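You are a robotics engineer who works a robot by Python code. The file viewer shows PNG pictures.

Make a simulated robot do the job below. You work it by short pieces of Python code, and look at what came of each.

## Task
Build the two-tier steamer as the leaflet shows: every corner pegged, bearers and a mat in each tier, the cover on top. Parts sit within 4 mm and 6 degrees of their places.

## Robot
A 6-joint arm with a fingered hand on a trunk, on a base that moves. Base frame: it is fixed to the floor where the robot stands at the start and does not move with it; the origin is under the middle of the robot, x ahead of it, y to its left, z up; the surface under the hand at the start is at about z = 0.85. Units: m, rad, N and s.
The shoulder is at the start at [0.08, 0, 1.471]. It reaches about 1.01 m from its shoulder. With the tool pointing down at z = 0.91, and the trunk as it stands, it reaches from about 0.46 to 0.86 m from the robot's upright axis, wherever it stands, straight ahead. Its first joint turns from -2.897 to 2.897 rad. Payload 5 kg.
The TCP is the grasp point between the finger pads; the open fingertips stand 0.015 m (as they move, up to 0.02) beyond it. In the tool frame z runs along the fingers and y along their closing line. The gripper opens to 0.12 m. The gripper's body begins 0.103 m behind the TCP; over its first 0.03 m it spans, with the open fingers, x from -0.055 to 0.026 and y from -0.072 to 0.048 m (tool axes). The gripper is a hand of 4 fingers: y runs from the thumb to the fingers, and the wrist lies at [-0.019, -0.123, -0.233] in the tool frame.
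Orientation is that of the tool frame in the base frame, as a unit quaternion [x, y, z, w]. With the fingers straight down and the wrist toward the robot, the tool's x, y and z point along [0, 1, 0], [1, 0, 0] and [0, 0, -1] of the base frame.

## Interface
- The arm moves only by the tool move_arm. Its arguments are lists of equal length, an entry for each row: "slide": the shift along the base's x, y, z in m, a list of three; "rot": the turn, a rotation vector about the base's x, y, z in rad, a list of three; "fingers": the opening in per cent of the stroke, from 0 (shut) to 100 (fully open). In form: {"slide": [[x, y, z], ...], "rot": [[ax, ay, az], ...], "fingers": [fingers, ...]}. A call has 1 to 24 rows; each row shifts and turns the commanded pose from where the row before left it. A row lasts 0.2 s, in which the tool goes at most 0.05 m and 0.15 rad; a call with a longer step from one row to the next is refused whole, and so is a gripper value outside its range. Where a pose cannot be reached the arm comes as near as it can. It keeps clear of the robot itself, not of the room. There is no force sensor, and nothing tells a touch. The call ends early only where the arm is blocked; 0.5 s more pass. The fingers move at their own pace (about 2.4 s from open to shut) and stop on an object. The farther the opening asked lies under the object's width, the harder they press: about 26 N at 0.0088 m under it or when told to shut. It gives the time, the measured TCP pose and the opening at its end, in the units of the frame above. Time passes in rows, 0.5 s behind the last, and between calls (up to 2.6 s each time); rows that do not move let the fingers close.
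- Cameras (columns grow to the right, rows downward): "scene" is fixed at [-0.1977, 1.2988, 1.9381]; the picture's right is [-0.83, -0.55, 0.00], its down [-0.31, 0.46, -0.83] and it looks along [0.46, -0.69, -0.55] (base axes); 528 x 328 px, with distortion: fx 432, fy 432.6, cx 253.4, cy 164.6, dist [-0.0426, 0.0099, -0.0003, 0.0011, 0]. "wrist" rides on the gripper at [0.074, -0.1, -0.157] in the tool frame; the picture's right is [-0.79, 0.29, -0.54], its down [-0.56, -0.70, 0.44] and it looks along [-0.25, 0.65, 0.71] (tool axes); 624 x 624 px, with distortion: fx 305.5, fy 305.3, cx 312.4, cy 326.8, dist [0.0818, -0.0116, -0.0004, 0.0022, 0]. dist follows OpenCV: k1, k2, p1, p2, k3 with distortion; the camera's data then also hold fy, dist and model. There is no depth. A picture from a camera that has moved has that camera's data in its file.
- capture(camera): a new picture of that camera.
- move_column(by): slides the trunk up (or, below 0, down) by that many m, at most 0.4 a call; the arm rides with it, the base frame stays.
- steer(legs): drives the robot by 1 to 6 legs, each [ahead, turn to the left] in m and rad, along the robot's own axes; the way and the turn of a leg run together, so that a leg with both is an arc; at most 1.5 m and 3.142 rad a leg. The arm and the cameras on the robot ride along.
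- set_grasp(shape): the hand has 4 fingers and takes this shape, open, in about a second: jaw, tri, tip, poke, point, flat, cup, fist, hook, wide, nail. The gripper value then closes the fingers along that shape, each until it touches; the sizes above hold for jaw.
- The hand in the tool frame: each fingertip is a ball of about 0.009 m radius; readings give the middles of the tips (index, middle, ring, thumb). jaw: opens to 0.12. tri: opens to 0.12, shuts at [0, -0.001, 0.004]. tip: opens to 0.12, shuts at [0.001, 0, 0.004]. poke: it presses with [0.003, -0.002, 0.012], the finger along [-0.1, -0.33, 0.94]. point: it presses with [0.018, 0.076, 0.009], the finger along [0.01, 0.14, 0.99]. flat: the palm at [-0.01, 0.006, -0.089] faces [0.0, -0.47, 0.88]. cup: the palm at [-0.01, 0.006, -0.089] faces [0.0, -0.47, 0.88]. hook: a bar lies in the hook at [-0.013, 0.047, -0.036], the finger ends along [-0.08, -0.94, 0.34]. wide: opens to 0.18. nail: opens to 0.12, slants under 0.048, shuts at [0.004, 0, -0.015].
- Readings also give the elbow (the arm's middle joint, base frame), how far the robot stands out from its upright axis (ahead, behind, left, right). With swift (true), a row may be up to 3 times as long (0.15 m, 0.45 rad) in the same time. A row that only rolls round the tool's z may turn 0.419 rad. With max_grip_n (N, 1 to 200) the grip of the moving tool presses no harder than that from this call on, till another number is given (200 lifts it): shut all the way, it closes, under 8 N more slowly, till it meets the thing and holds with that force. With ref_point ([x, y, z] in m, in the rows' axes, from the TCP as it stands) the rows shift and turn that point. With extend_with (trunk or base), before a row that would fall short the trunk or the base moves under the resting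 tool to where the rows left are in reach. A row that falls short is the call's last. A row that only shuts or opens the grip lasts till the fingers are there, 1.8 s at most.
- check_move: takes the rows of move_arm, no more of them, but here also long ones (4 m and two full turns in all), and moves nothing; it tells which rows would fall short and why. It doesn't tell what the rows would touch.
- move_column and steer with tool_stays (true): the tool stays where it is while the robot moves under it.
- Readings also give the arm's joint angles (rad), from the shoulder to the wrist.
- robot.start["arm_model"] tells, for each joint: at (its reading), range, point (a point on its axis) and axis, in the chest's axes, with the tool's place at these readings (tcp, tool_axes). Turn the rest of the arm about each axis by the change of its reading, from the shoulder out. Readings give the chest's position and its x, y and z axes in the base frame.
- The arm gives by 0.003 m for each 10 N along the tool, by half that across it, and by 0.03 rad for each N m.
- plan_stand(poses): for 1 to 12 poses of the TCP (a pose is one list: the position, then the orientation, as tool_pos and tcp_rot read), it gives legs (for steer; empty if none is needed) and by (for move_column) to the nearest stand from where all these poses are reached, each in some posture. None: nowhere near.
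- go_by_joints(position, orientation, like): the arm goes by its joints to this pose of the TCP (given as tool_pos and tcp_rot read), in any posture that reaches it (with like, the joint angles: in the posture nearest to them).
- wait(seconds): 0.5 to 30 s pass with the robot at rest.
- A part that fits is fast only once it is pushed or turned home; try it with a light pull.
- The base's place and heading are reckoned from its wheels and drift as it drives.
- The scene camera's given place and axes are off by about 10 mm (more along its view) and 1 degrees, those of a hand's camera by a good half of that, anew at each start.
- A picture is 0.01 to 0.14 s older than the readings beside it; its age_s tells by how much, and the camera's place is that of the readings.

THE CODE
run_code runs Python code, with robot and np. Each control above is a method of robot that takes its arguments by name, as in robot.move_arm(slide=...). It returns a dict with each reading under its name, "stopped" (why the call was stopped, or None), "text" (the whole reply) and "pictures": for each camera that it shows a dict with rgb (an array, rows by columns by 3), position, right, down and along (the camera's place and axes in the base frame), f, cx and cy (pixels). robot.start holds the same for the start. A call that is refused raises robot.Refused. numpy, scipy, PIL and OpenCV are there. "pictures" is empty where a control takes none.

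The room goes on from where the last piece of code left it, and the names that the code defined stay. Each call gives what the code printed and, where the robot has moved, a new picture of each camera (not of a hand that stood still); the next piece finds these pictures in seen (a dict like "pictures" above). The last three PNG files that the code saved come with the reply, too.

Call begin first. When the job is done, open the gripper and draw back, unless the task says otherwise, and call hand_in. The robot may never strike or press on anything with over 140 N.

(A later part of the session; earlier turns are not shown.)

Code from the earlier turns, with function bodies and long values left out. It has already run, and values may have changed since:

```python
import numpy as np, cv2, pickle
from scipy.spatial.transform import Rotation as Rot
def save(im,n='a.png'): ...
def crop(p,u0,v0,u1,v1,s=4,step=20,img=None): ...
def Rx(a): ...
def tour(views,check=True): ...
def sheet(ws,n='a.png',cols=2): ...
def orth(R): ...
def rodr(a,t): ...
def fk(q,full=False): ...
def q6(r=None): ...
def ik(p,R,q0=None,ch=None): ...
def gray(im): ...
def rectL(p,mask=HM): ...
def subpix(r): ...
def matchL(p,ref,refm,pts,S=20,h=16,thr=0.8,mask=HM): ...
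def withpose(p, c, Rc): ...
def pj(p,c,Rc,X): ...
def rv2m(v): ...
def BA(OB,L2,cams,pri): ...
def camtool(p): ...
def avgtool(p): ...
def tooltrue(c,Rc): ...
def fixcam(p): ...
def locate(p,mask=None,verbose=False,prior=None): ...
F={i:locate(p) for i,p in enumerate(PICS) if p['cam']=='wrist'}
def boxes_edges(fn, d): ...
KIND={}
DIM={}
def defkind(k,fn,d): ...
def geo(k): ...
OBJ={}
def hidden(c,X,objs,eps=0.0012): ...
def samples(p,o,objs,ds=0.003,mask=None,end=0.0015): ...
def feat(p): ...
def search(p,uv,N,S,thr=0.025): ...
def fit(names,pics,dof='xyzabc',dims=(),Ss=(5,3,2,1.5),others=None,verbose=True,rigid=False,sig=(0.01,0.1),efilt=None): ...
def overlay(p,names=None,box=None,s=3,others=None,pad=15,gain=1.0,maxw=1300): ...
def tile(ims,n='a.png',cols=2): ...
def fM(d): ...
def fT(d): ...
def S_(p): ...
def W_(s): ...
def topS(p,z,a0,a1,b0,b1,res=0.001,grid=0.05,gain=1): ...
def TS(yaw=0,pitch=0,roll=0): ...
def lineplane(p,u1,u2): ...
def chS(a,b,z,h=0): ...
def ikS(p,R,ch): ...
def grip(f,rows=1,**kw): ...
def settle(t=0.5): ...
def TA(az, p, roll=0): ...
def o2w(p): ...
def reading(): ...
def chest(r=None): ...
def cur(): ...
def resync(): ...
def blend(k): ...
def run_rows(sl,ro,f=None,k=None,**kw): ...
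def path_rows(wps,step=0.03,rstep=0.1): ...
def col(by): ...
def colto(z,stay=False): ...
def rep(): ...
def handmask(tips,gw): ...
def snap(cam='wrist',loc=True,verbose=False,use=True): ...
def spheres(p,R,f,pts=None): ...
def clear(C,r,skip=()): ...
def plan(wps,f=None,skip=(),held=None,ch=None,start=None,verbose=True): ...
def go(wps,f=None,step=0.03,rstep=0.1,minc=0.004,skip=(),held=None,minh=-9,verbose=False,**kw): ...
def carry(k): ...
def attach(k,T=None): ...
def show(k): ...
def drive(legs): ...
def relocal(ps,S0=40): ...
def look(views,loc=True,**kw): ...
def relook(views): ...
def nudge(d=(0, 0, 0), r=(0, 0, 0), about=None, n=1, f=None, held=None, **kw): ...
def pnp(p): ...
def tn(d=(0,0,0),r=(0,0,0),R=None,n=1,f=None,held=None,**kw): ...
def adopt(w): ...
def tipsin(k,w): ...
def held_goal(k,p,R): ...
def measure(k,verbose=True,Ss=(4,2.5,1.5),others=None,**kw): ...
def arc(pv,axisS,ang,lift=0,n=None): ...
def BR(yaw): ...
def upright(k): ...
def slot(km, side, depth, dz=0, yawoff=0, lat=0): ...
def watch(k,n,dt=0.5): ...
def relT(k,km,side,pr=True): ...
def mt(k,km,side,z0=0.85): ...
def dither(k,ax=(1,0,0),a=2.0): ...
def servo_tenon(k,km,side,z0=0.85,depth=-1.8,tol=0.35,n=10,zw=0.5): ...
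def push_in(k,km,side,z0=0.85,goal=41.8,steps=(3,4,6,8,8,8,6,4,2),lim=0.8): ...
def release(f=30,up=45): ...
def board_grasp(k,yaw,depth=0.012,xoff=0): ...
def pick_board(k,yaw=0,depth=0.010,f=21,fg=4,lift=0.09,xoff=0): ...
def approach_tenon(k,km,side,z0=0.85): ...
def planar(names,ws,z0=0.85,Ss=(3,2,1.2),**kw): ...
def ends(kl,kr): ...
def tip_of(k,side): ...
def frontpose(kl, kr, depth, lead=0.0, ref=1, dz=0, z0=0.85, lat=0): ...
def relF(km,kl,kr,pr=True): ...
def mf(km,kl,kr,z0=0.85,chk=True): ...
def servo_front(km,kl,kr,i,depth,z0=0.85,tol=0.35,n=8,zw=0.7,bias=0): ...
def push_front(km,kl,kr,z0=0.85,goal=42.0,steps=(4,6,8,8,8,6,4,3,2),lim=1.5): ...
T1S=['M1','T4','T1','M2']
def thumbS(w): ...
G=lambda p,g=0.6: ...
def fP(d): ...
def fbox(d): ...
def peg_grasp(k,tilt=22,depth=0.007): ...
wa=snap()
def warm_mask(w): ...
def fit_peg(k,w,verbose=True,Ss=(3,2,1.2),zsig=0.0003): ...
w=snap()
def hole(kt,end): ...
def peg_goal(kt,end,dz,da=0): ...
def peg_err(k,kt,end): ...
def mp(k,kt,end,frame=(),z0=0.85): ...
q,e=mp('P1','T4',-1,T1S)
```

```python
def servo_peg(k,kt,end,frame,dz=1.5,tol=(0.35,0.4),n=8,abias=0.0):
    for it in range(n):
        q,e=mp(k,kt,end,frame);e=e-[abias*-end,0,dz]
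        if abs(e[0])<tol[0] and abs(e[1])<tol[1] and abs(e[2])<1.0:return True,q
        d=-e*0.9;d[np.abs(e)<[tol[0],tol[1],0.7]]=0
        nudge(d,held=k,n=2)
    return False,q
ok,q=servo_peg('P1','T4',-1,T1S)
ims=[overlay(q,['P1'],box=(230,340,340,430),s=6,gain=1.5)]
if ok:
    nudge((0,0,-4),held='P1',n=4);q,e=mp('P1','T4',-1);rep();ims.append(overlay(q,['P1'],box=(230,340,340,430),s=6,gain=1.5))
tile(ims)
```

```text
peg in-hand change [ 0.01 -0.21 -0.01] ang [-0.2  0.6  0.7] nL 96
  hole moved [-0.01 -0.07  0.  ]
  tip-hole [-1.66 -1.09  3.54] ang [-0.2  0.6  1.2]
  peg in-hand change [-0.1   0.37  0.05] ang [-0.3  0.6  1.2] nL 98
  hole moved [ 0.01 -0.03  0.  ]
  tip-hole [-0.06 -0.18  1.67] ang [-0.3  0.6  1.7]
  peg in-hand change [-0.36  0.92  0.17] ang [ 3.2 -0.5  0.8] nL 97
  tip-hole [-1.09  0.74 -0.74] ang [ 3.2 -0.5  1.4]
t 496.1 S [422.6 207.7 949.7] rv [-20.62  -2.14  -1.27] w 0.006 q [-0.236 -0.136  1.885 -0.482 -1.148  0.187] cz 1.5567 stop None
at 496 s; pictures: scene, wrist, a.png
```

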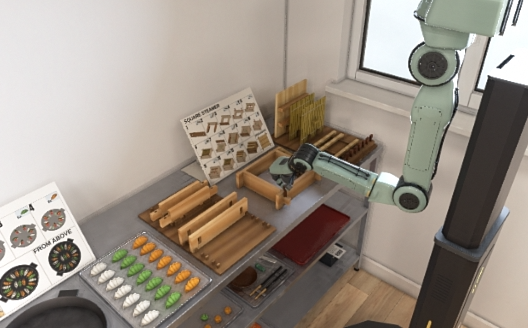

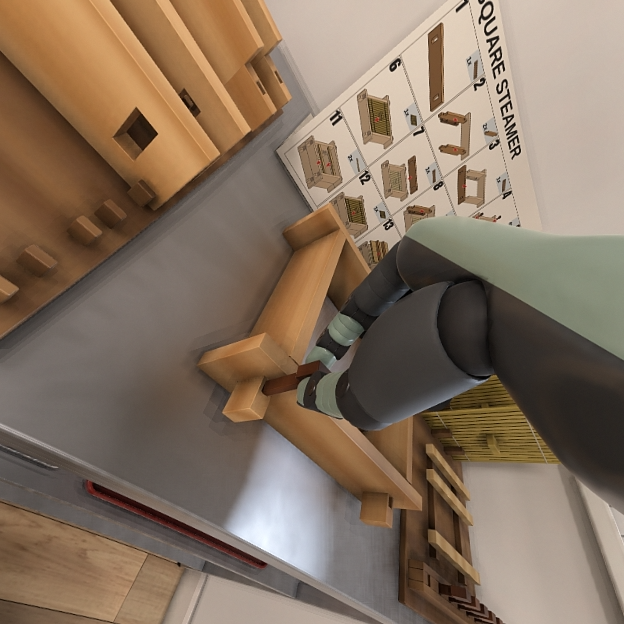

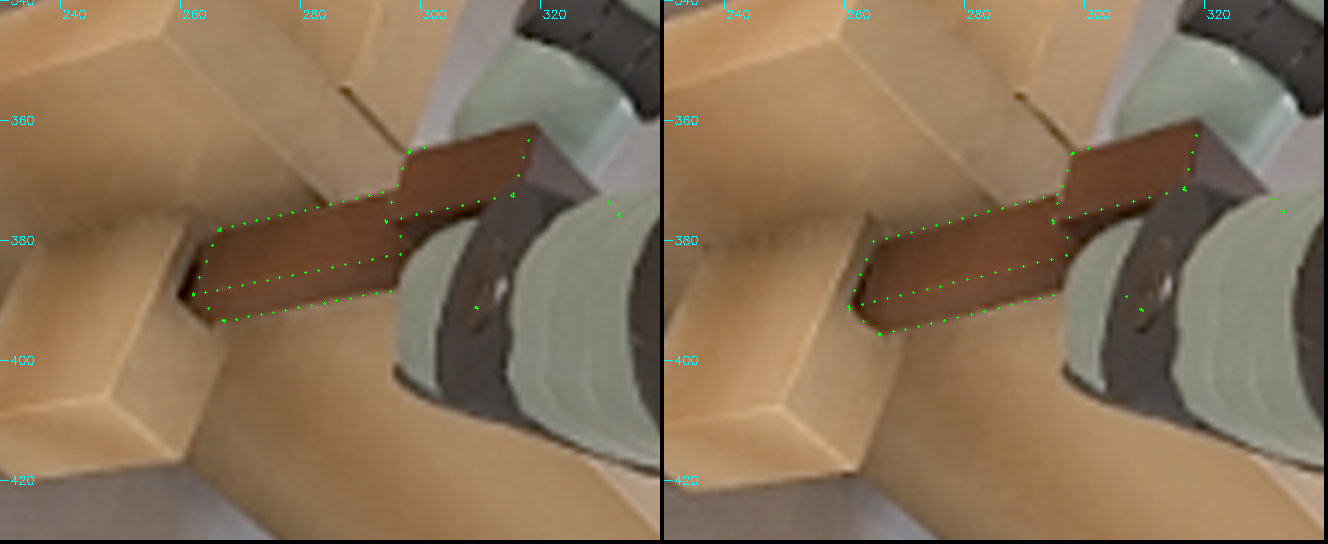

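```python
def peg_goal2(kt,end,dz,da=0,lean=3.0):
    p,R=peg_goal(kt,end,dz,da);tip=p-R@[0,0,0.0535];R2=R@Rx(end*lean);return tip+R2@[0,0,0.0535],R2
nudge((0,0,4),held='P1',n=3);q,e=mp('P1','T4',-1)
go([held_goal('P1',*peg_goal2('T4',-1,0.003,da=-0.0005))],held='P1',step=0.004,rstep=0.03,k=0)
ok,q=servo_peg('P1','T4',-1,T1S,abias=0.45)
ims=[overlay(q,['P1'],box=(230,340,340,430),s=6,gain=1.5)]
if ok:
    nudge((0.3,0,-4),held='P1',n=4);q,e=mp('P1','T4',-1);rep();ims.append(overlay(q,['P1'],box=(230,340,340,430),s=6,gain=1.5))
tile(ims)
```

```text
peg in-hand change [ 0.28 -1.32 -0.16] ang [ 2.2 -2.3  0.9] nL 97
  tip-hole [-1.8   2.67  1.95] ang [ 2.2 -2.3  1.4]
  peg in-hand change [ 0.19 -0.2  -0.11] ang [-4.8  2.2 -1.7] nL 100
  hole moved [-0.04  0.22  0.  ]
  tip-hole [ 0.81 -2.7   2.57] ang [-4.8  2.2 -1.1]
  peg in-hand change [ 0.25  0.14 -0.09] ang [-4.9  2.4 -1.4] nL 98
  hole moved [-0.06 -0.26  0.  ]
  tip-hole [ 0.33 -0.16  2.58] ang [-4.9  2.4 -0.9]
  peg in-hand change [-0.64  0.09  0.28] ang [-2.4 -0.4 -1.9] nL 98
  hole moved [0.08 0.21 0.  ]
  tip-hole [-1.79  1.81  1.25] ang [-2.4 -0.4 -1.4]
  peg in-hand change [ 0.24 -0.07 -0.11] ang [-1.6 -1.  -1.3] nL 98
  hole moved [ 0.  -0.3  0. ]
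  tip-hole [-0.78  1.9   1.34] ang [-1.6 -1.  -0.8]
  peg in-hand change [-0.17  0.05  0.08] ang [ 0.3 -3.6 -1.4] nL 101
  hole moved [0.25 0.38 0.  ]
  tip-hole [-1.89  1.88  1.05] ang [ 0.3 -3.6 -0.9]
  peg in-hand change [-0.31  0.1   0.14] ang [ 3.2 -5.4 -2. ] nL 101
  hole moved [0.16 0.07 0.  ]
  tip-hole [-2.31  1.72  0.94] ang [ 3.2 -5.4 -1.5]
  peg in-hand change [-0.19  0.45  0.14] ang [ 3.5 -5.5 -2.2] nL 101
  hole moved [ 0.64 -0.39  0.  ]
  tip-hole [-0.2   0.13  1.1 ] ang [ 3.5 -5.5 -1.6]
  peg in-hand change [-0.11  0.26  0.08] ang [ 4.  -5.6 -2.5] nL 101
  hole moved [ 0.17 -0.    0.  ]
  tip-hole [-0.44  0.13  1.19] ang [ 4.  -5.6 -2. ]
at 509 s; pictures: scene, wrist, a.png
```

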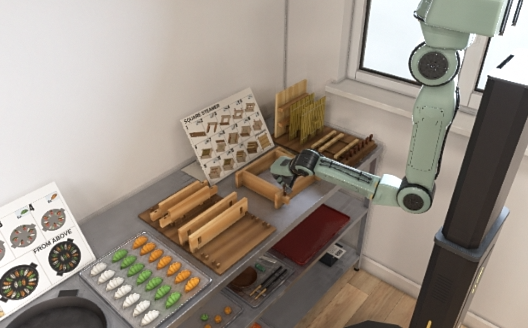

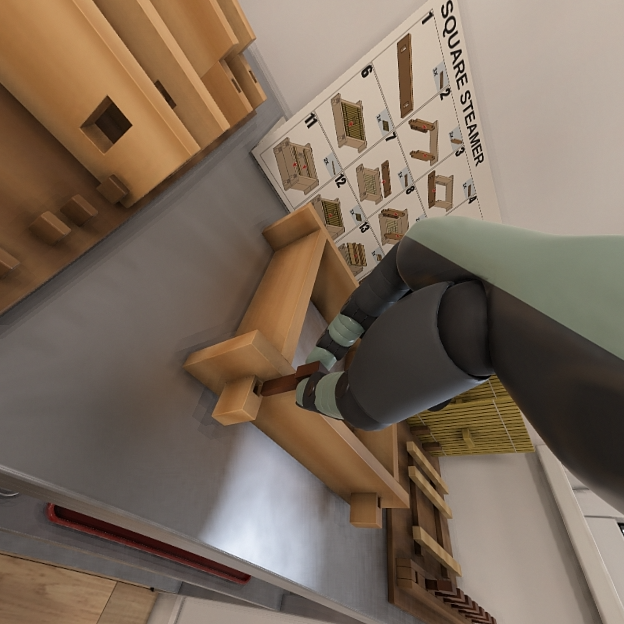

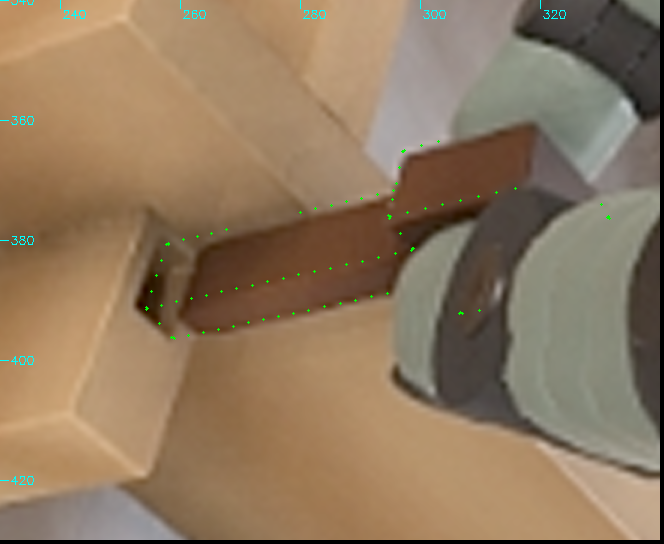

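```python
nudge((-4,0,3),n=3,held='P1');nudge((0,0,25),n=3,held='P1')
go([(W_([0.38,0.28,0.975]),TS(0,0,-22)),(W_([0.355,0.32,0.95]),None)],held='P1');settle();w=snap();adopt(w)
o=OBJ['P1'];o['hR']=TS(0,0,-22).T@BR(90);o['hp']=np.array([-0.002,0.0015,-0.0025])
q=fit_peg('P1',w,Ss=(5,3,2,1.2));tipsin('P1',w);print(o['hp'])
tile([crop(w,240,345,340,415,s=8,img=G(w)),overlay(q,'P1',box=(240,345,340,415),s=8,gain=1.6),crop(F[8],205,95,245,145,s=14,img=G(F[8],0.5)),crop(F[8],105,125,185,205,s=9,img=G(F[8],0.5))])
```

```text
peg in-hand change [ 0.33 -0.47 -0.13] ang [2.2 1.  0.8] nL 57
tips in P1 [array([ -0. , -11.4,  -7.8]), array([14.5,  6.5, 65.5]), array([-2.1,  9.7, 80.9]), array([ 0.2, 12.6, -8. ])]
[-0.0017  0.001  -0.0026]
at 513 s; pictures: scene, wrist, a.png
```

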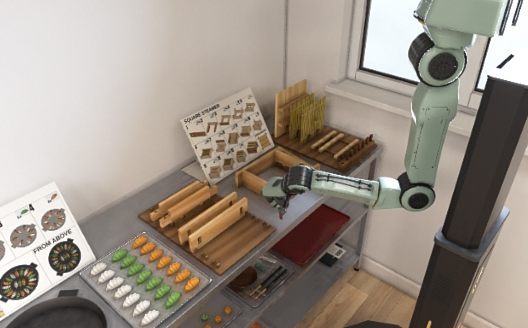

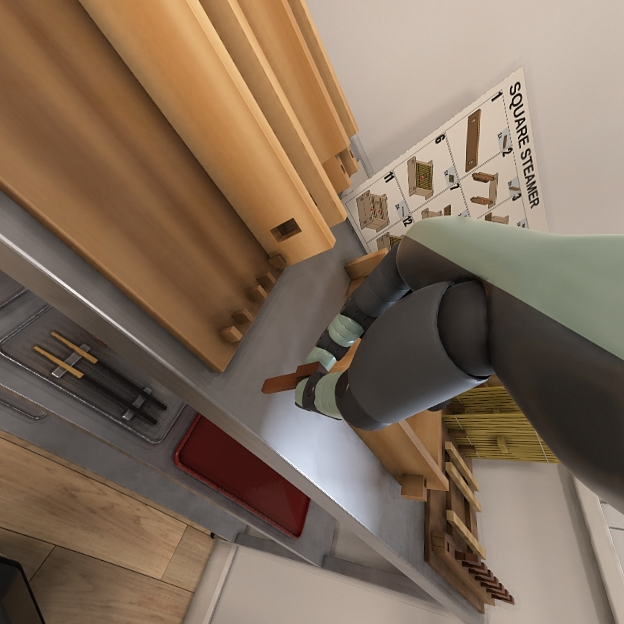

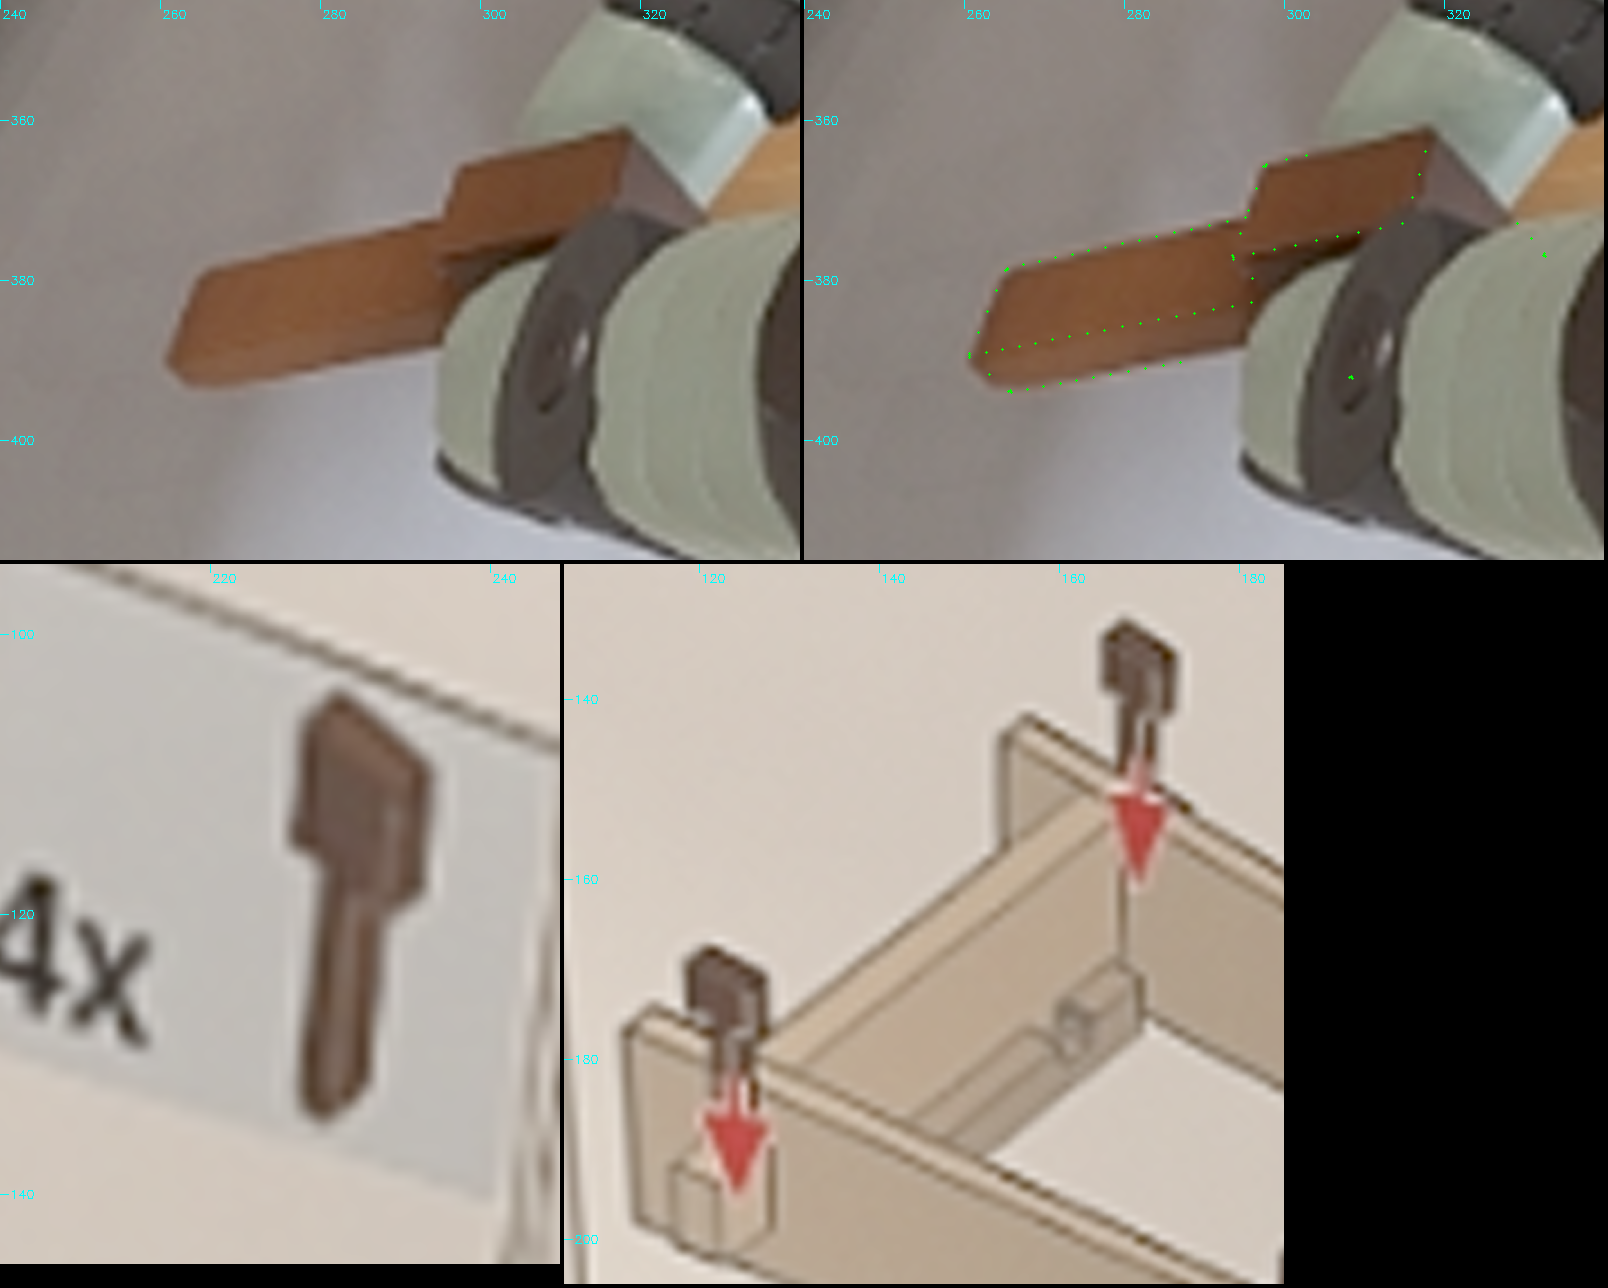

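```python
def pegget(d):
    hw,t,hh,sw,L,cx,cy,cl=[d[k] for k in 'hw t hh sw L cx cy cl'.split()];E=[]
    def ring(a,b,z): return [np.array([sx*a/2,sy*b/2,z]) for sx,sy in((1,1),(-1,1),(-1,-1),(1,-1))]
    r0,r1,r2,r3,r4=ring(hw,t,0),ring(hw,t,-hh),ring(sw,t,-hh),ring(sw,t,-L+cl),ring(sw-2*cx,t-2*cy,-L)
    for i in range(4):
        j=(i+1)%4;E+=[(r0[i],r0[j]),(r0[i],r1[i]),(r1[i],r2[i]),(r2[i],r3[i]),(r3[i],r4[i]),(r4[i],r4[j])]
    E+=[(r1[0],r1[3]),(r1[1],r1[2])]
    return np.array(E),np.array([[[-hw/2,-t/2,-hh],[hw/2,t/2,0]],[[-sw/2,-t/2,-L+cl],[sw/2,t/2,-hh]],[[-sw/2+cx,-t/2+cy,-L],[sw/2-cx,t/2-cy,-L+cl]]])
DIM['P'].update(L=0.0538,cx=0.001,cy=0.0005,cl=0.004,t=0.0098,hw=0.0178,hh=0.0178);pegget.NN=np.zeros((26,2,3));KIND['P']=pegget
def warm_mask(w):
    a=cv2.GaussianBlur(w['rgb'].astype(np.float32),(0,0),0.6);cold=((a[...,0]-a[...,2])<0.2*a[...,0])|(a[...,1]>0.95*a[...,0])
    m=(cold&(w['mask']>0)).astype(np.uint8);m[:371]=0;m[:,:293]=0;m=cv2.dilate(m,np.ones((5,5),np.uint8));big=w['mask'].copy();big[345:400,255:328]=0
    return m|big
def fit_peg(k,w,verbose=True,Ss=(4,2,1.2,1.2),dims=()):
    o=OBJ[k];hp,hR=o['hp'].copy(),o['hR'].copy();o['p']=w['T']+w['TR']@hp;o['R']=w['TR']@hR
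    q=dict(w);q['mask']=warm_mask(w);BEV['wc']=1
    f=fit(k,[q],dof='xyabc',Ss=Ss,others=[],verbose=bool(dims),sig=(0.002,0.05),dims=dims);BEV['wc']=0.5
    attach(k,(w['T'],w['TR']))
    if verbose:print('  peg in-hand change',((o['hp']-hp)*1e3).round(2),'ang',Rot.from_matrix(BR(90).T@o['R']).as_euler('xyz',degrees=True).round(1),'tip(tool)',((o['hp']+o['hR']@[0,0,-0.0538])*1e3).round(2),'med',np.median(np.abs(f)).round(2))
    return q
for i in range(3):
    w=snap();q=fit_peg('P1',w,dims=[('P',k) for k in('cx','cy','cl')] if i==0 else ())
tipsin('P1',w)
save(overlay(q,'P1',box=(240,345,340,415),s=10,gain=1.6))
```

```text
fit n 55 med 0.085 inl 0.91 sd [0.4  0.43 1.03 0.83 1.78]
  P1 S [356.  320.  953.8] zyx [90.82  0.24  2.64]
{'P.cx': np.float64(0.86), 'P.cy': np.float64(-0.01), 'P.cl': np.float64(5.47)}
  peg in-hand change [-0.14  0.02  0.06] ang [2.6 0.2 0.8] tip(tool) [17.94 -1.48 47.41] med 0.08
  peg in-hand change [-0.01  0.03  0.  ] ang [2.7 0.2 1. ] tip(tool) [17.94 -1.5  47.4 ] med 0.09
  peg in-hand change [-0.03  0.03  0.01] ang [2.7 0.2 1. ] tip(tool) [17.94 -1.49 47.4 ] med 0.08
tips in P1 [array([  0. , -11.4,  -7.7]), array([15.6,  7.2, 65.3]), array([-0.8, 10.6, 80.8]), array([ 0.3, 12.6, -8.1])]
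at 513 s; pictures: a.png
```

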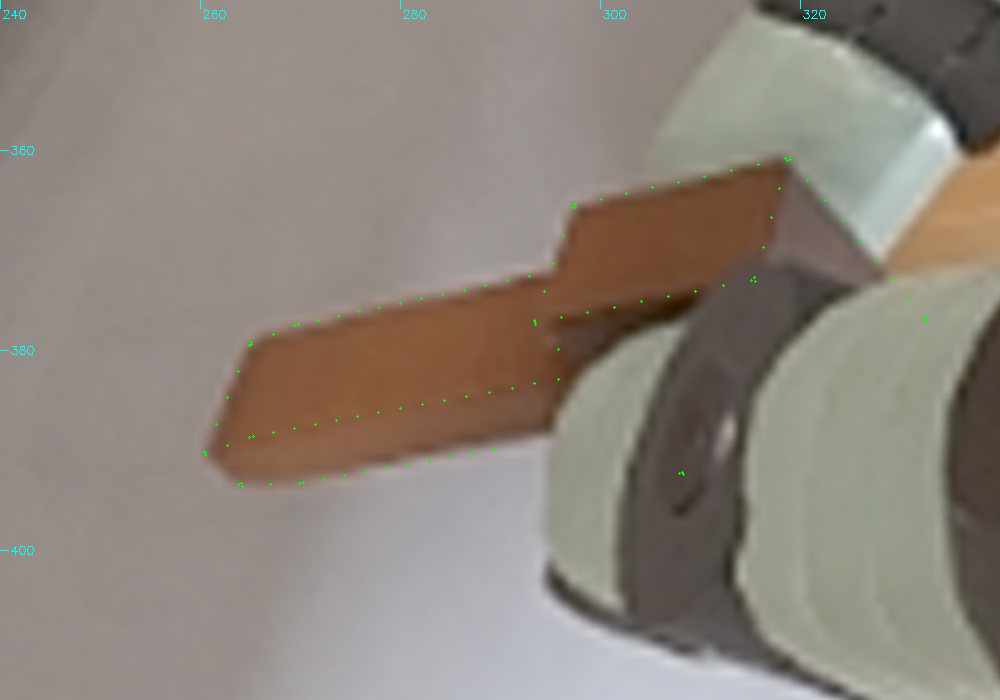

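```python
DIM['P'].update(cx=0.0009,cy=0.00001,cl=0.0055)
def mp(k,kt,end,frame=()):
    settle();w=snap();adopt(w);carry(k)
    if frame:
        b=hole(kt,end);fit(list(frame),[w],dof='xyc',rigid=True,Ss=(2.5,1.5),verbose=False,near=(b,0.06,0.5),sig=(0.001,0.003));print('  nL',w['nL'],'hole moved',(S_(hole(kt,end)-b)*1e3).round(2),end='')
    q=dict(w);q['mask']=warm_mask(w)
    return q,peg_err(k,kt,end)
def pegview(q,k,extra=()): return overlay(q,[k]+list(extra),box=(230,340,340,430),s=6,gain=1.5)
adopt(w)
go([(W_([0.38,0.28,0.975]),None),held_goal('P1',*peg_goal2('T4',-1,0.022,da=-0.003))],held='P1',minh=0.001)
go([held_goal('P1',*peg_goal2('T4',-1,0.006,da=-0.002))],held='P1',step=0.006,k=0)
q,e=mp('P1','T4',-1,T1S);ims=[pegview(q,'P1')]
ok,q=servo_peg('P1','T4',-1,T1S,dz=3,abias=0.8,tol=(0.4,0.6),n=5);ims.append(pegview(q,'P1'))
if ok:
    nudge((0,0,-6),held='P1',n=6);q,e=mp('P1','T4',-1,T1S);rep();ims.append(pegview(q,'P1'))
tile(ims)
```

```text
nL 95 hole moved [-0.25 -0.3   0.  ]  tip-hole [-1.82  0.35  5.64] ang [-2.9  0.   0.2]
  nL 95 hole moved [-0.08  0.02  0.  ]  tip-hole [-1.75  0.32  5.66] ang [-2.9  0.   0.2]
  nL 95 hole moved [-0.01  0.03  0.  ]  tip-hole [1.12 0.36 3.66] ang [-2.9  0.   0.2]
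  nL 96 hole moved [-0.47  0.15  0.  ]  tip-hole [ 1.89  0.57 -0.41] ang [-3.1  0.   0.1]
t 519.5 S [421.8 207.8 949.5] rv [-21.64  -5.54  -2.39] w 0.0063 q [-0.26  -0.166  1.883 -0.552 -1.086  0.262] cz 1.5567 stop None
at 519 s; pictures: scene, wrist, a.png
```

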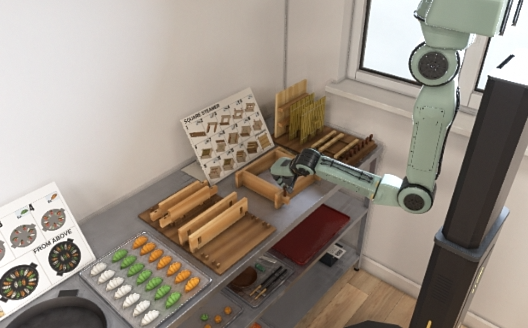

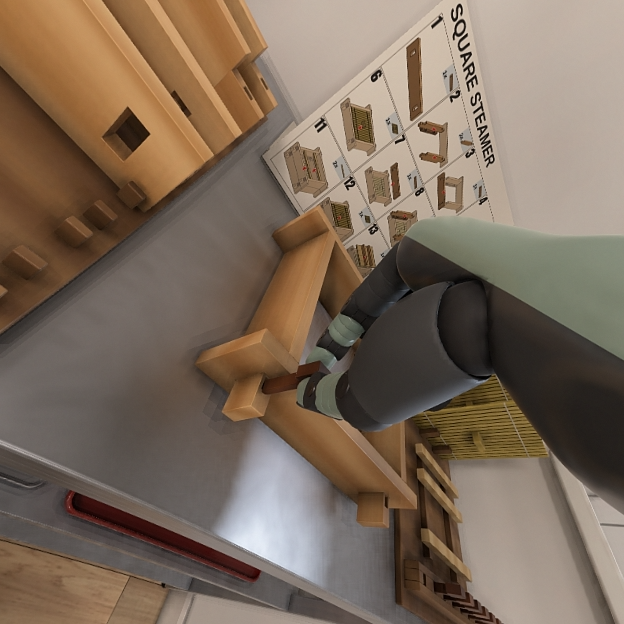

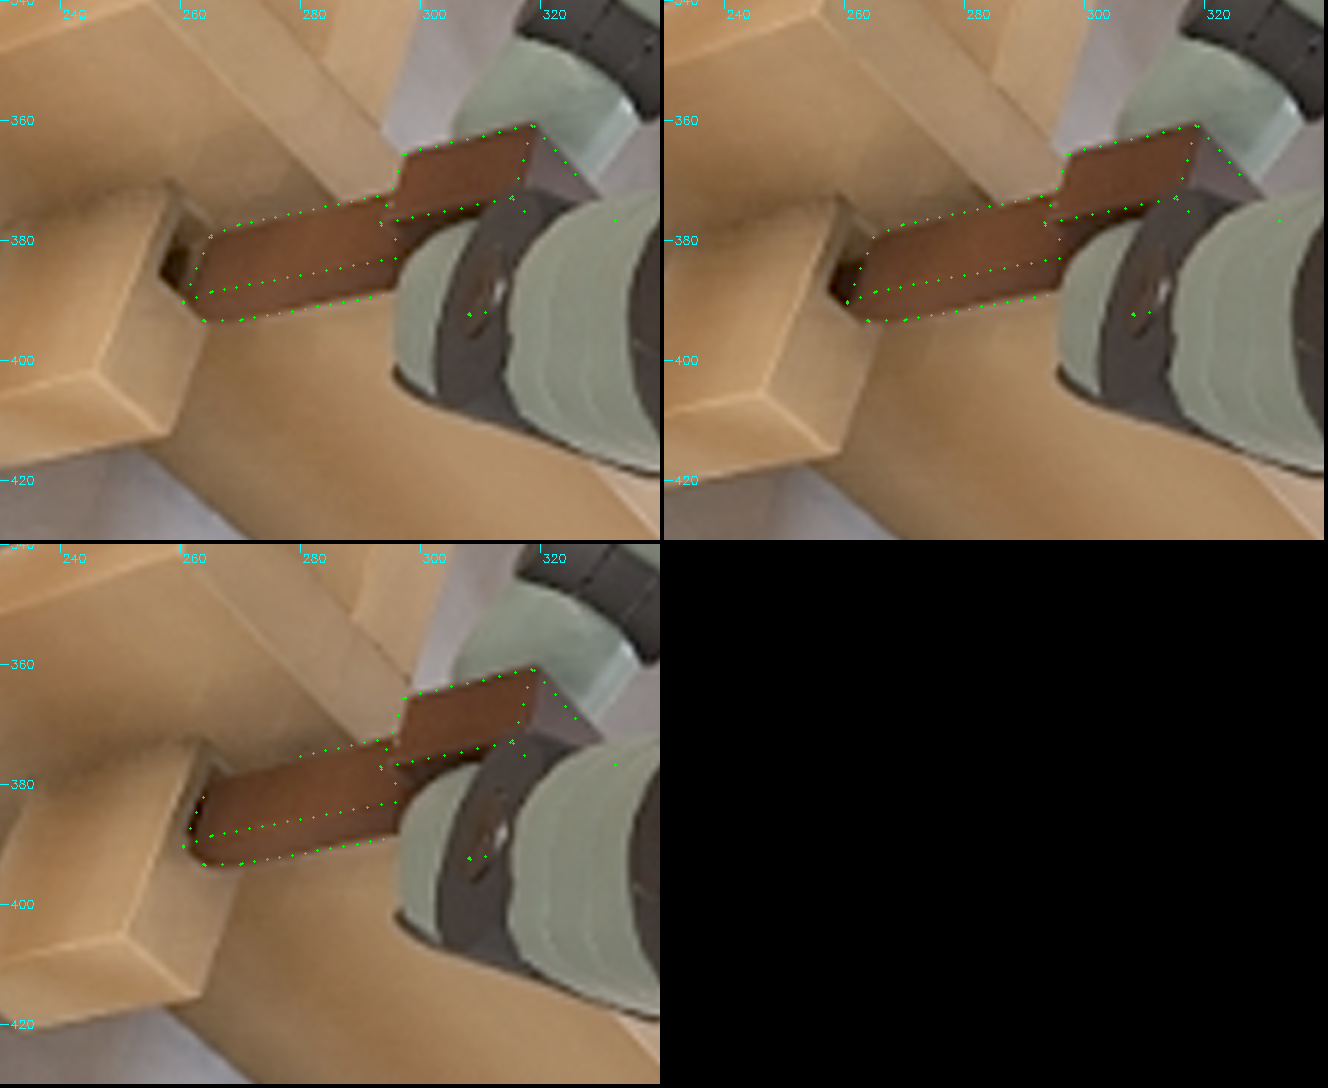

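```python
qb=q
nudge((0,0,12),held='P1',n=4);settle();w=snap();adopt(w);carry('P1')
fit(['T4','M2'],[w,qb],dof='xyc',Ss=(2,1.2),sig=(0.002,0.005));relF('M2','T4','T1');peg_err('P1','T4',-1)
q=dict(w);q['mask']=warm_mask(w)
sv=OBJ.pop('P1')
i1=overlay(w,['T4','M2'],box=(230,350,300,420),s=10,gain=1.8);i2=overlay(qb,['T4','M2'],box=(240,355,310,425),s=10,gain=1.8);OBJ['P1']=sv
tile([crop(w,230,350,300,420,s=10,img=G(w,0.5)),i1,crop(qb,240,355,310,425,s=10,img=G(qb,0.5)),i2])
```

```text
fit n 416 med 0.157 inl 0.9 sd [0.7  0.14 0.07]
  T4 S [543.6 204.8 850. ] zyx [179.56   0.     0.  ]
  M2 S [438.2  99.1 850. ] zyx [89.19  0.    0.  ]
  L depth 42.73 lat -1.27 z 0.20 | R depth 41.71 lat -1.24 z 0.20 | yaw -0.81 pitch 0.00 roll 0.00
  tip-hole [-0.31  0.69  9.18] ang [-2.9  0.   0.1]
at 521 s; pictures: scene, wrist, a.png
```

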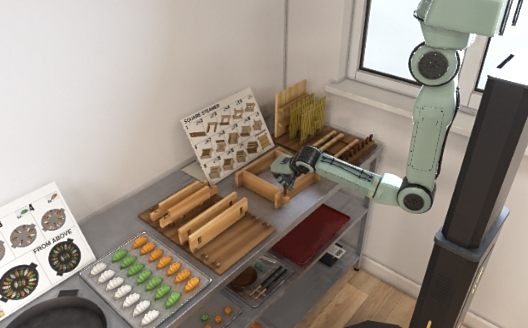

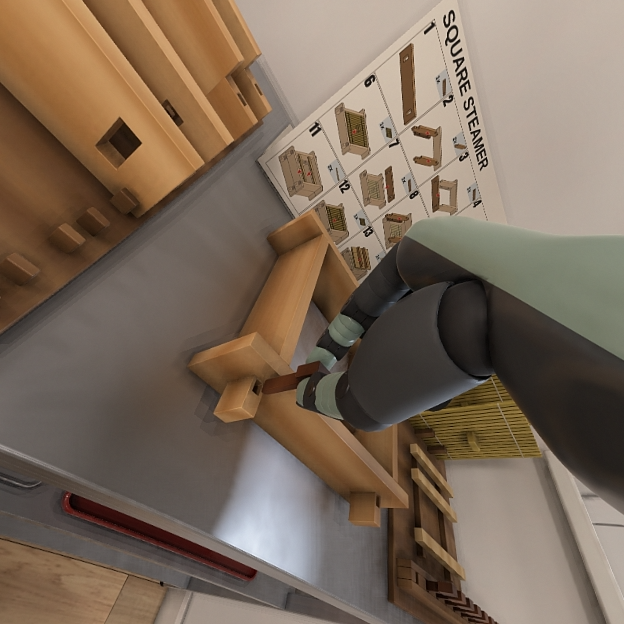

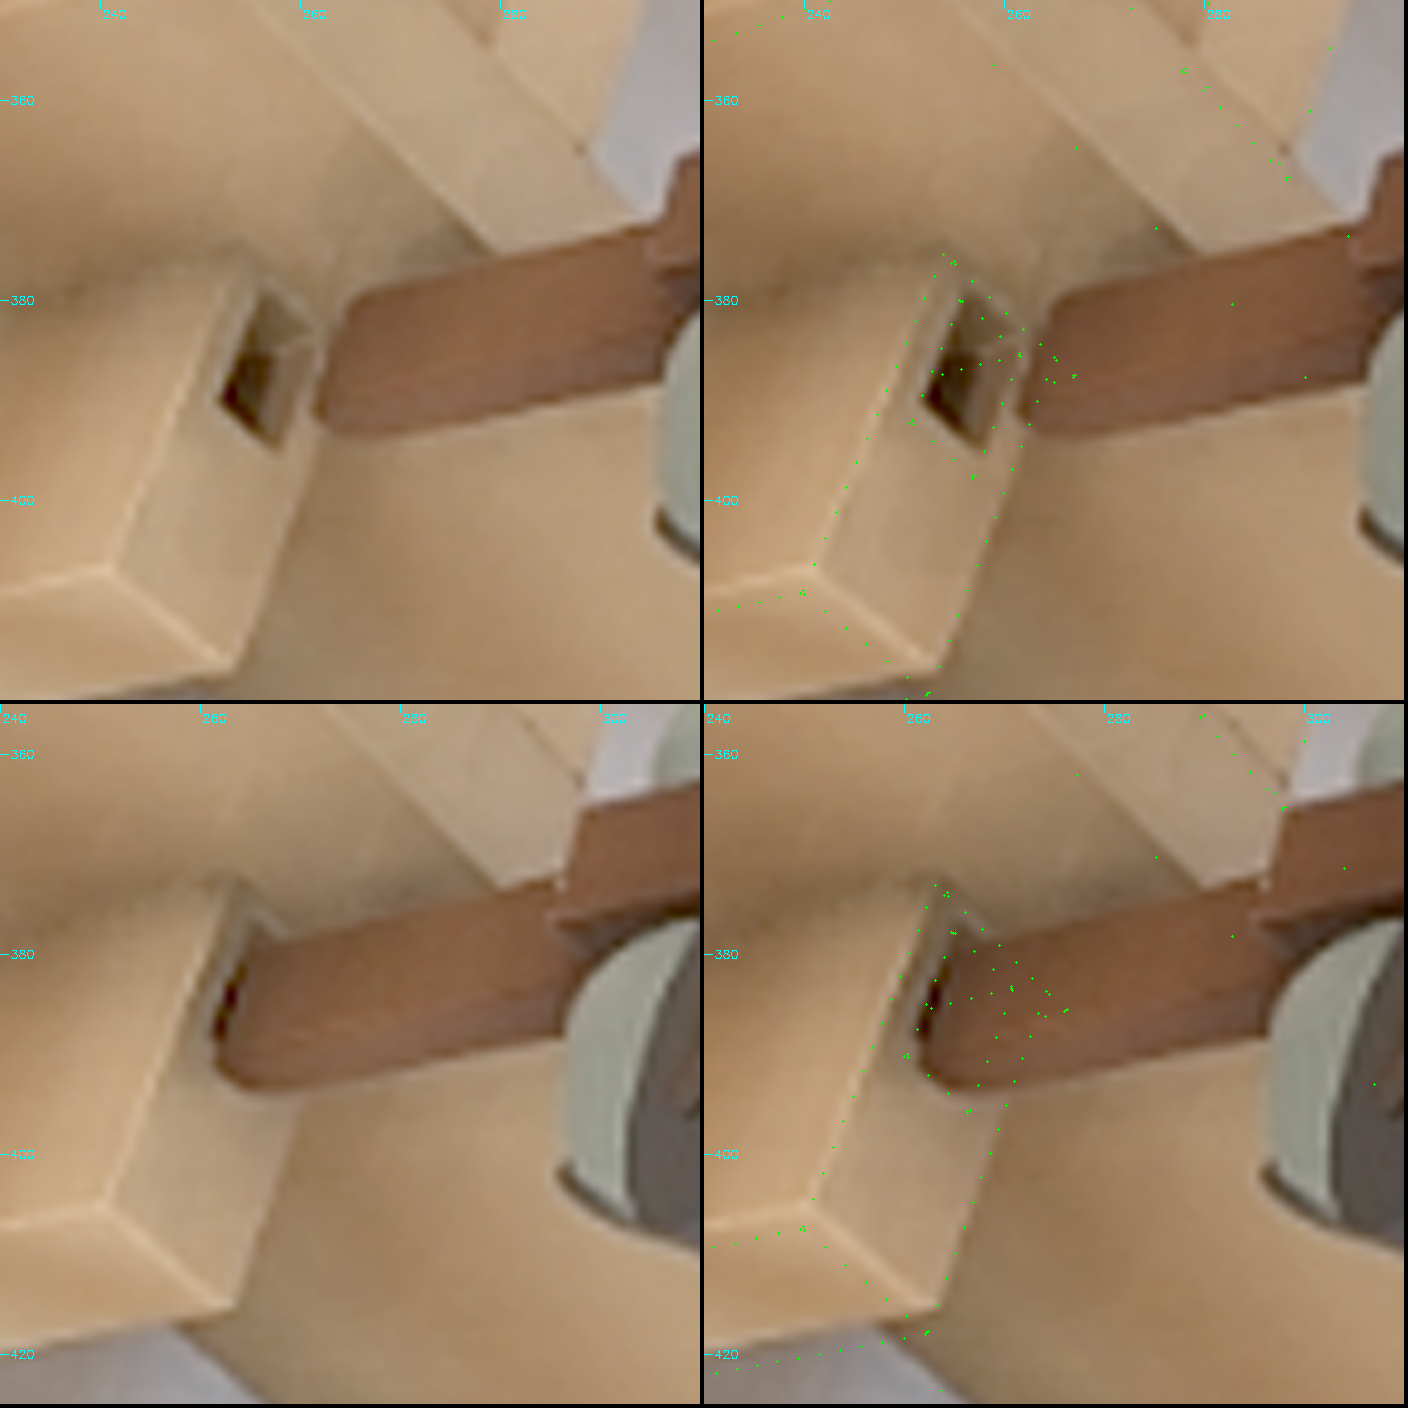

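```python
def fit_at(names,ws,c,rad=0.035,dof='xy',wfar=0.15,Ss=(5,3,2,1.2),verbose=False,rigid=False):
    return fit(names,ws,dof=dof,Ss=Ss,near=(c,rad,wfar),verbose=verbose,rigid=rigid,sig=(0.01,0.01))
OBJ['T4']['p']+=W_([0.002,0,0]);OBJ['M2']['p']+=W_([0.002,0,0]);OBJ['T1']['p']+=W_([0.001,0,0]);OBJ['M1']['p']+=W_([0.001,0,0])
fit_at(['T4','M2'],[q],hole('T4',-1),dof='xyc',verbose=True);relF('M2','T4','T1');peg_err('P1','T4',-1)
tile([overlay(q,['T4','M2','P1'],box=(215,345,305,425),s=9,gain=1.8),overlay(w,T1S,s=2)])
```

```text
fit n 280 med 0.038 inl 1.0 sd [0.3  0.68 0.32]
  T4 S [545.6 204.8 850. ] zyx [179.55   0.     0.  ]
  M2 S [438.7 100.8 850. ] zyx [88.79  0.    0.  ]
  L depth 41.95 lat 0.70 z 0.20 | R depth 40.47 lat 0.72 z 0.20 | yaw -1.21 pitch 0.00 roll 0.00
  tip-hole [-2.31  0.71  9.18] ang [-2.9  0.   0.2]
at 521 s; pictures: a.png
```

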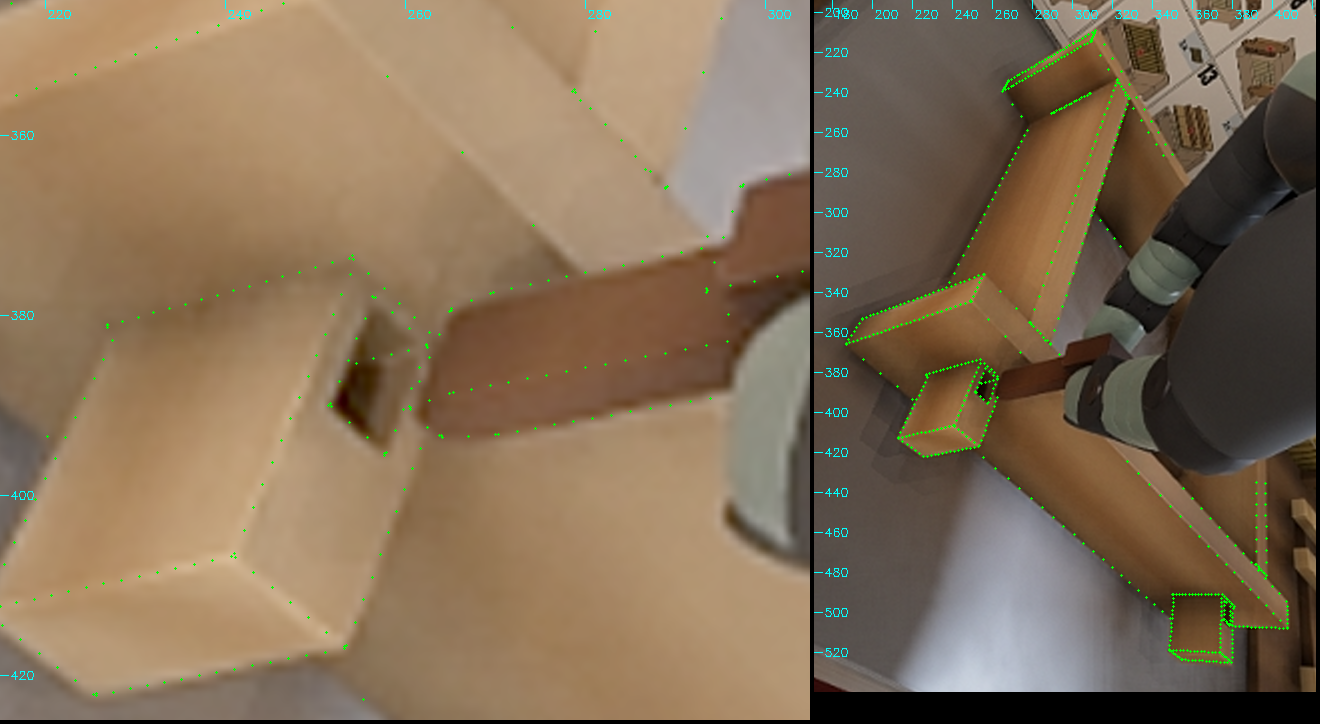

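```python
def mp(k,kt,end,frame=()):
    settle();w=snap();adopt(w);carry(k);q=dict(w);q['mask']=warm_mask(w)
    if frame:
        b=hole(kt,end);fit_at(list(frame),[q],b,Ss=(3.5,2,1.2));print('  nL',w['nL'],'hole moved',(S_(hole(kt,end)-b)*1e3).round(2),end='')
    return q,peg_err(k,kt,end)
ok,q=servo_peg('P1','T4',-1,['T4','M2'],dz=2,abias=0.45,tol=(0.35,0.6),n=6);ims=[pegview(q,'P1',['T4'])]
if ok:
    for i in range(3):
        nudge((0,0,-2),held='P1',n=2);q,e=mp('P1','T4',-1,['T4','M2']);ims.append(pegview(q,'P1'))
tile(ims)
```

```text
nL 96 hole moved [ 0.01 -0.02  0.  ]  tip-hole [-2.32  0.73  9.16] ang [-2.9  0.   0.2]
  nL 95 hole moved [0.05 0.28 0.  ]  tip-hole [ 0.78 -0.33  2.45] ang [-3.   0.   0.1]
  nL 96 hole moved [-0.03 -0.18  0.  ]  tip-hole [-0.19 -0.22  0.78] ang [-3.   0.   0.1]
  nL 96 hole moved [-0.02  0.15  0.  ]  tip-hole [ 0.05 -0.3  -1.21] ang [-3.   0.   0.1]
  nL 96 hole moved [-0.02  0.03  0.  ]  tip-hole [ 0.24 -0.33 -3.19] ang [-3.   0.   0.1]
at 526 s; pictures: scene, wrist, a.png
```

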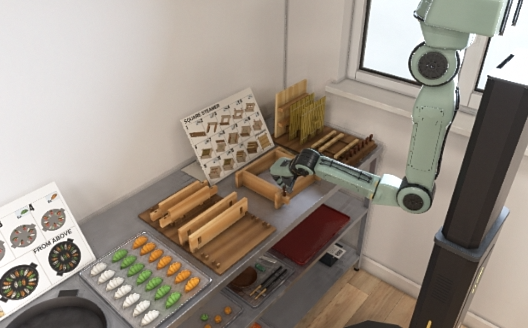

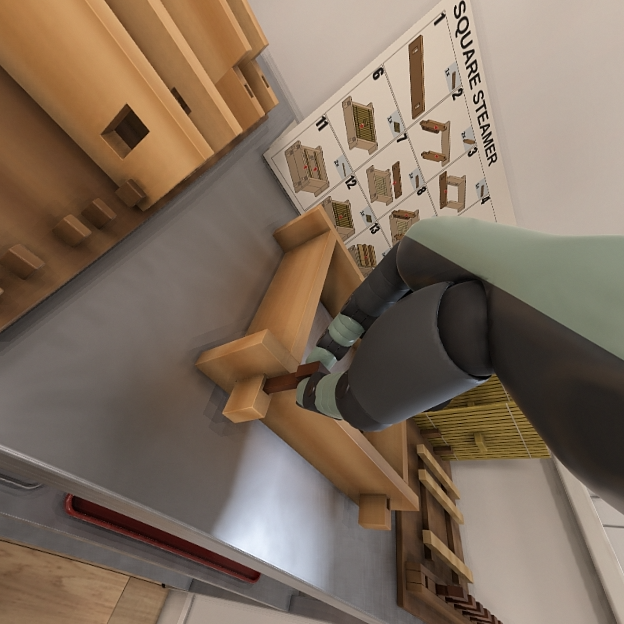

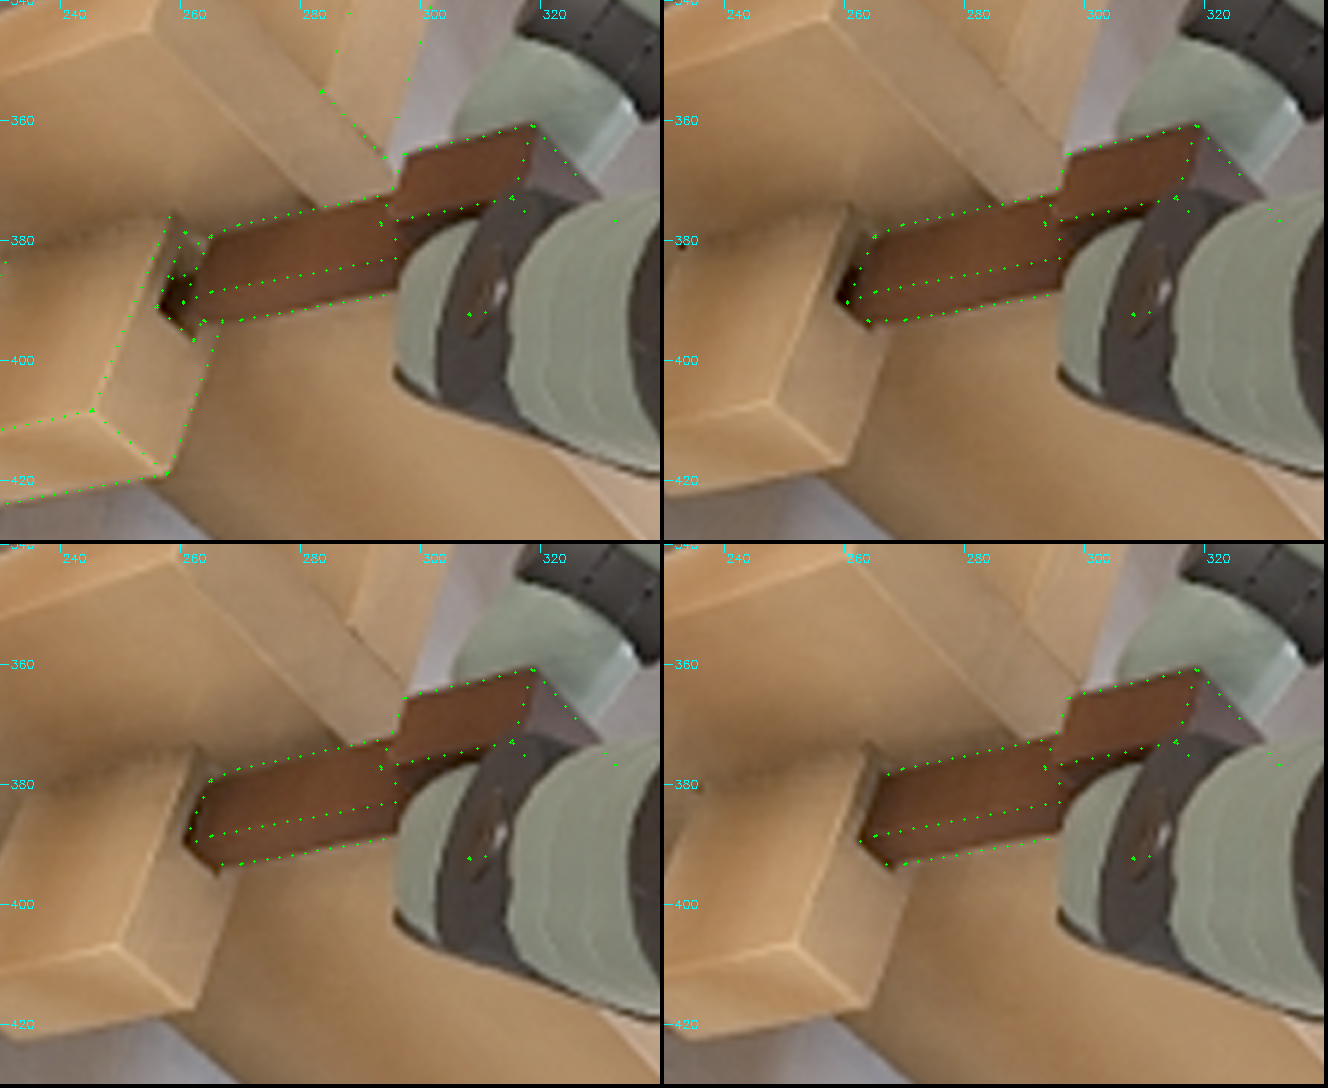

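```python
go([held_goal('P1',*peg_goal2('T4',-1,-0.008,da=0.0002,lean=1.0))],held='P1',step=0.002,rstep=0.02,k=0,minc=-1);q,e=mp('P1','T4',-1,['T4','M2'])
go([held_goal('P1',*peg_goal2('T4',-1,-0.0135,da=0.0,lean=0.0))],held='P1',step=0.002,rstep=0.02,k=0,minc=-1);q,e=mp('P1','T4',-1,['T4','M2']);i1=pegview(q,'P1')
run_rows(np.zeros((4,3)),np.zeros((4,3)),[8,11,14,18],k=0);grip(20);nudge((0,0,15),n=3);settle(1);w=snap()
OBJ['P1']['p'],OBJ['P1']['R']=peg_goal('T4',-1,-0.036)
tile([i1,crop(w,200,330,330,440,s=6,img=G(w)),overlay(w,['P1'],box=(200,330,330,440),s=6,gain=1.5)])
```

```text
nL 97 hole moved [-0.65  0.23  0.  ]  tip-hole [ 0.98 -0.74 -7.63] ang [-1.3  0.3 -0.4]
  nL 94 hole moved [ 0.09 -0.34  0.  ]  tip-hole [ -0.23  -0.09 -13.67] ang [ 0.4 -0.1 -0. ]
at 534 s; pictures: scene, wrist, a.png
```

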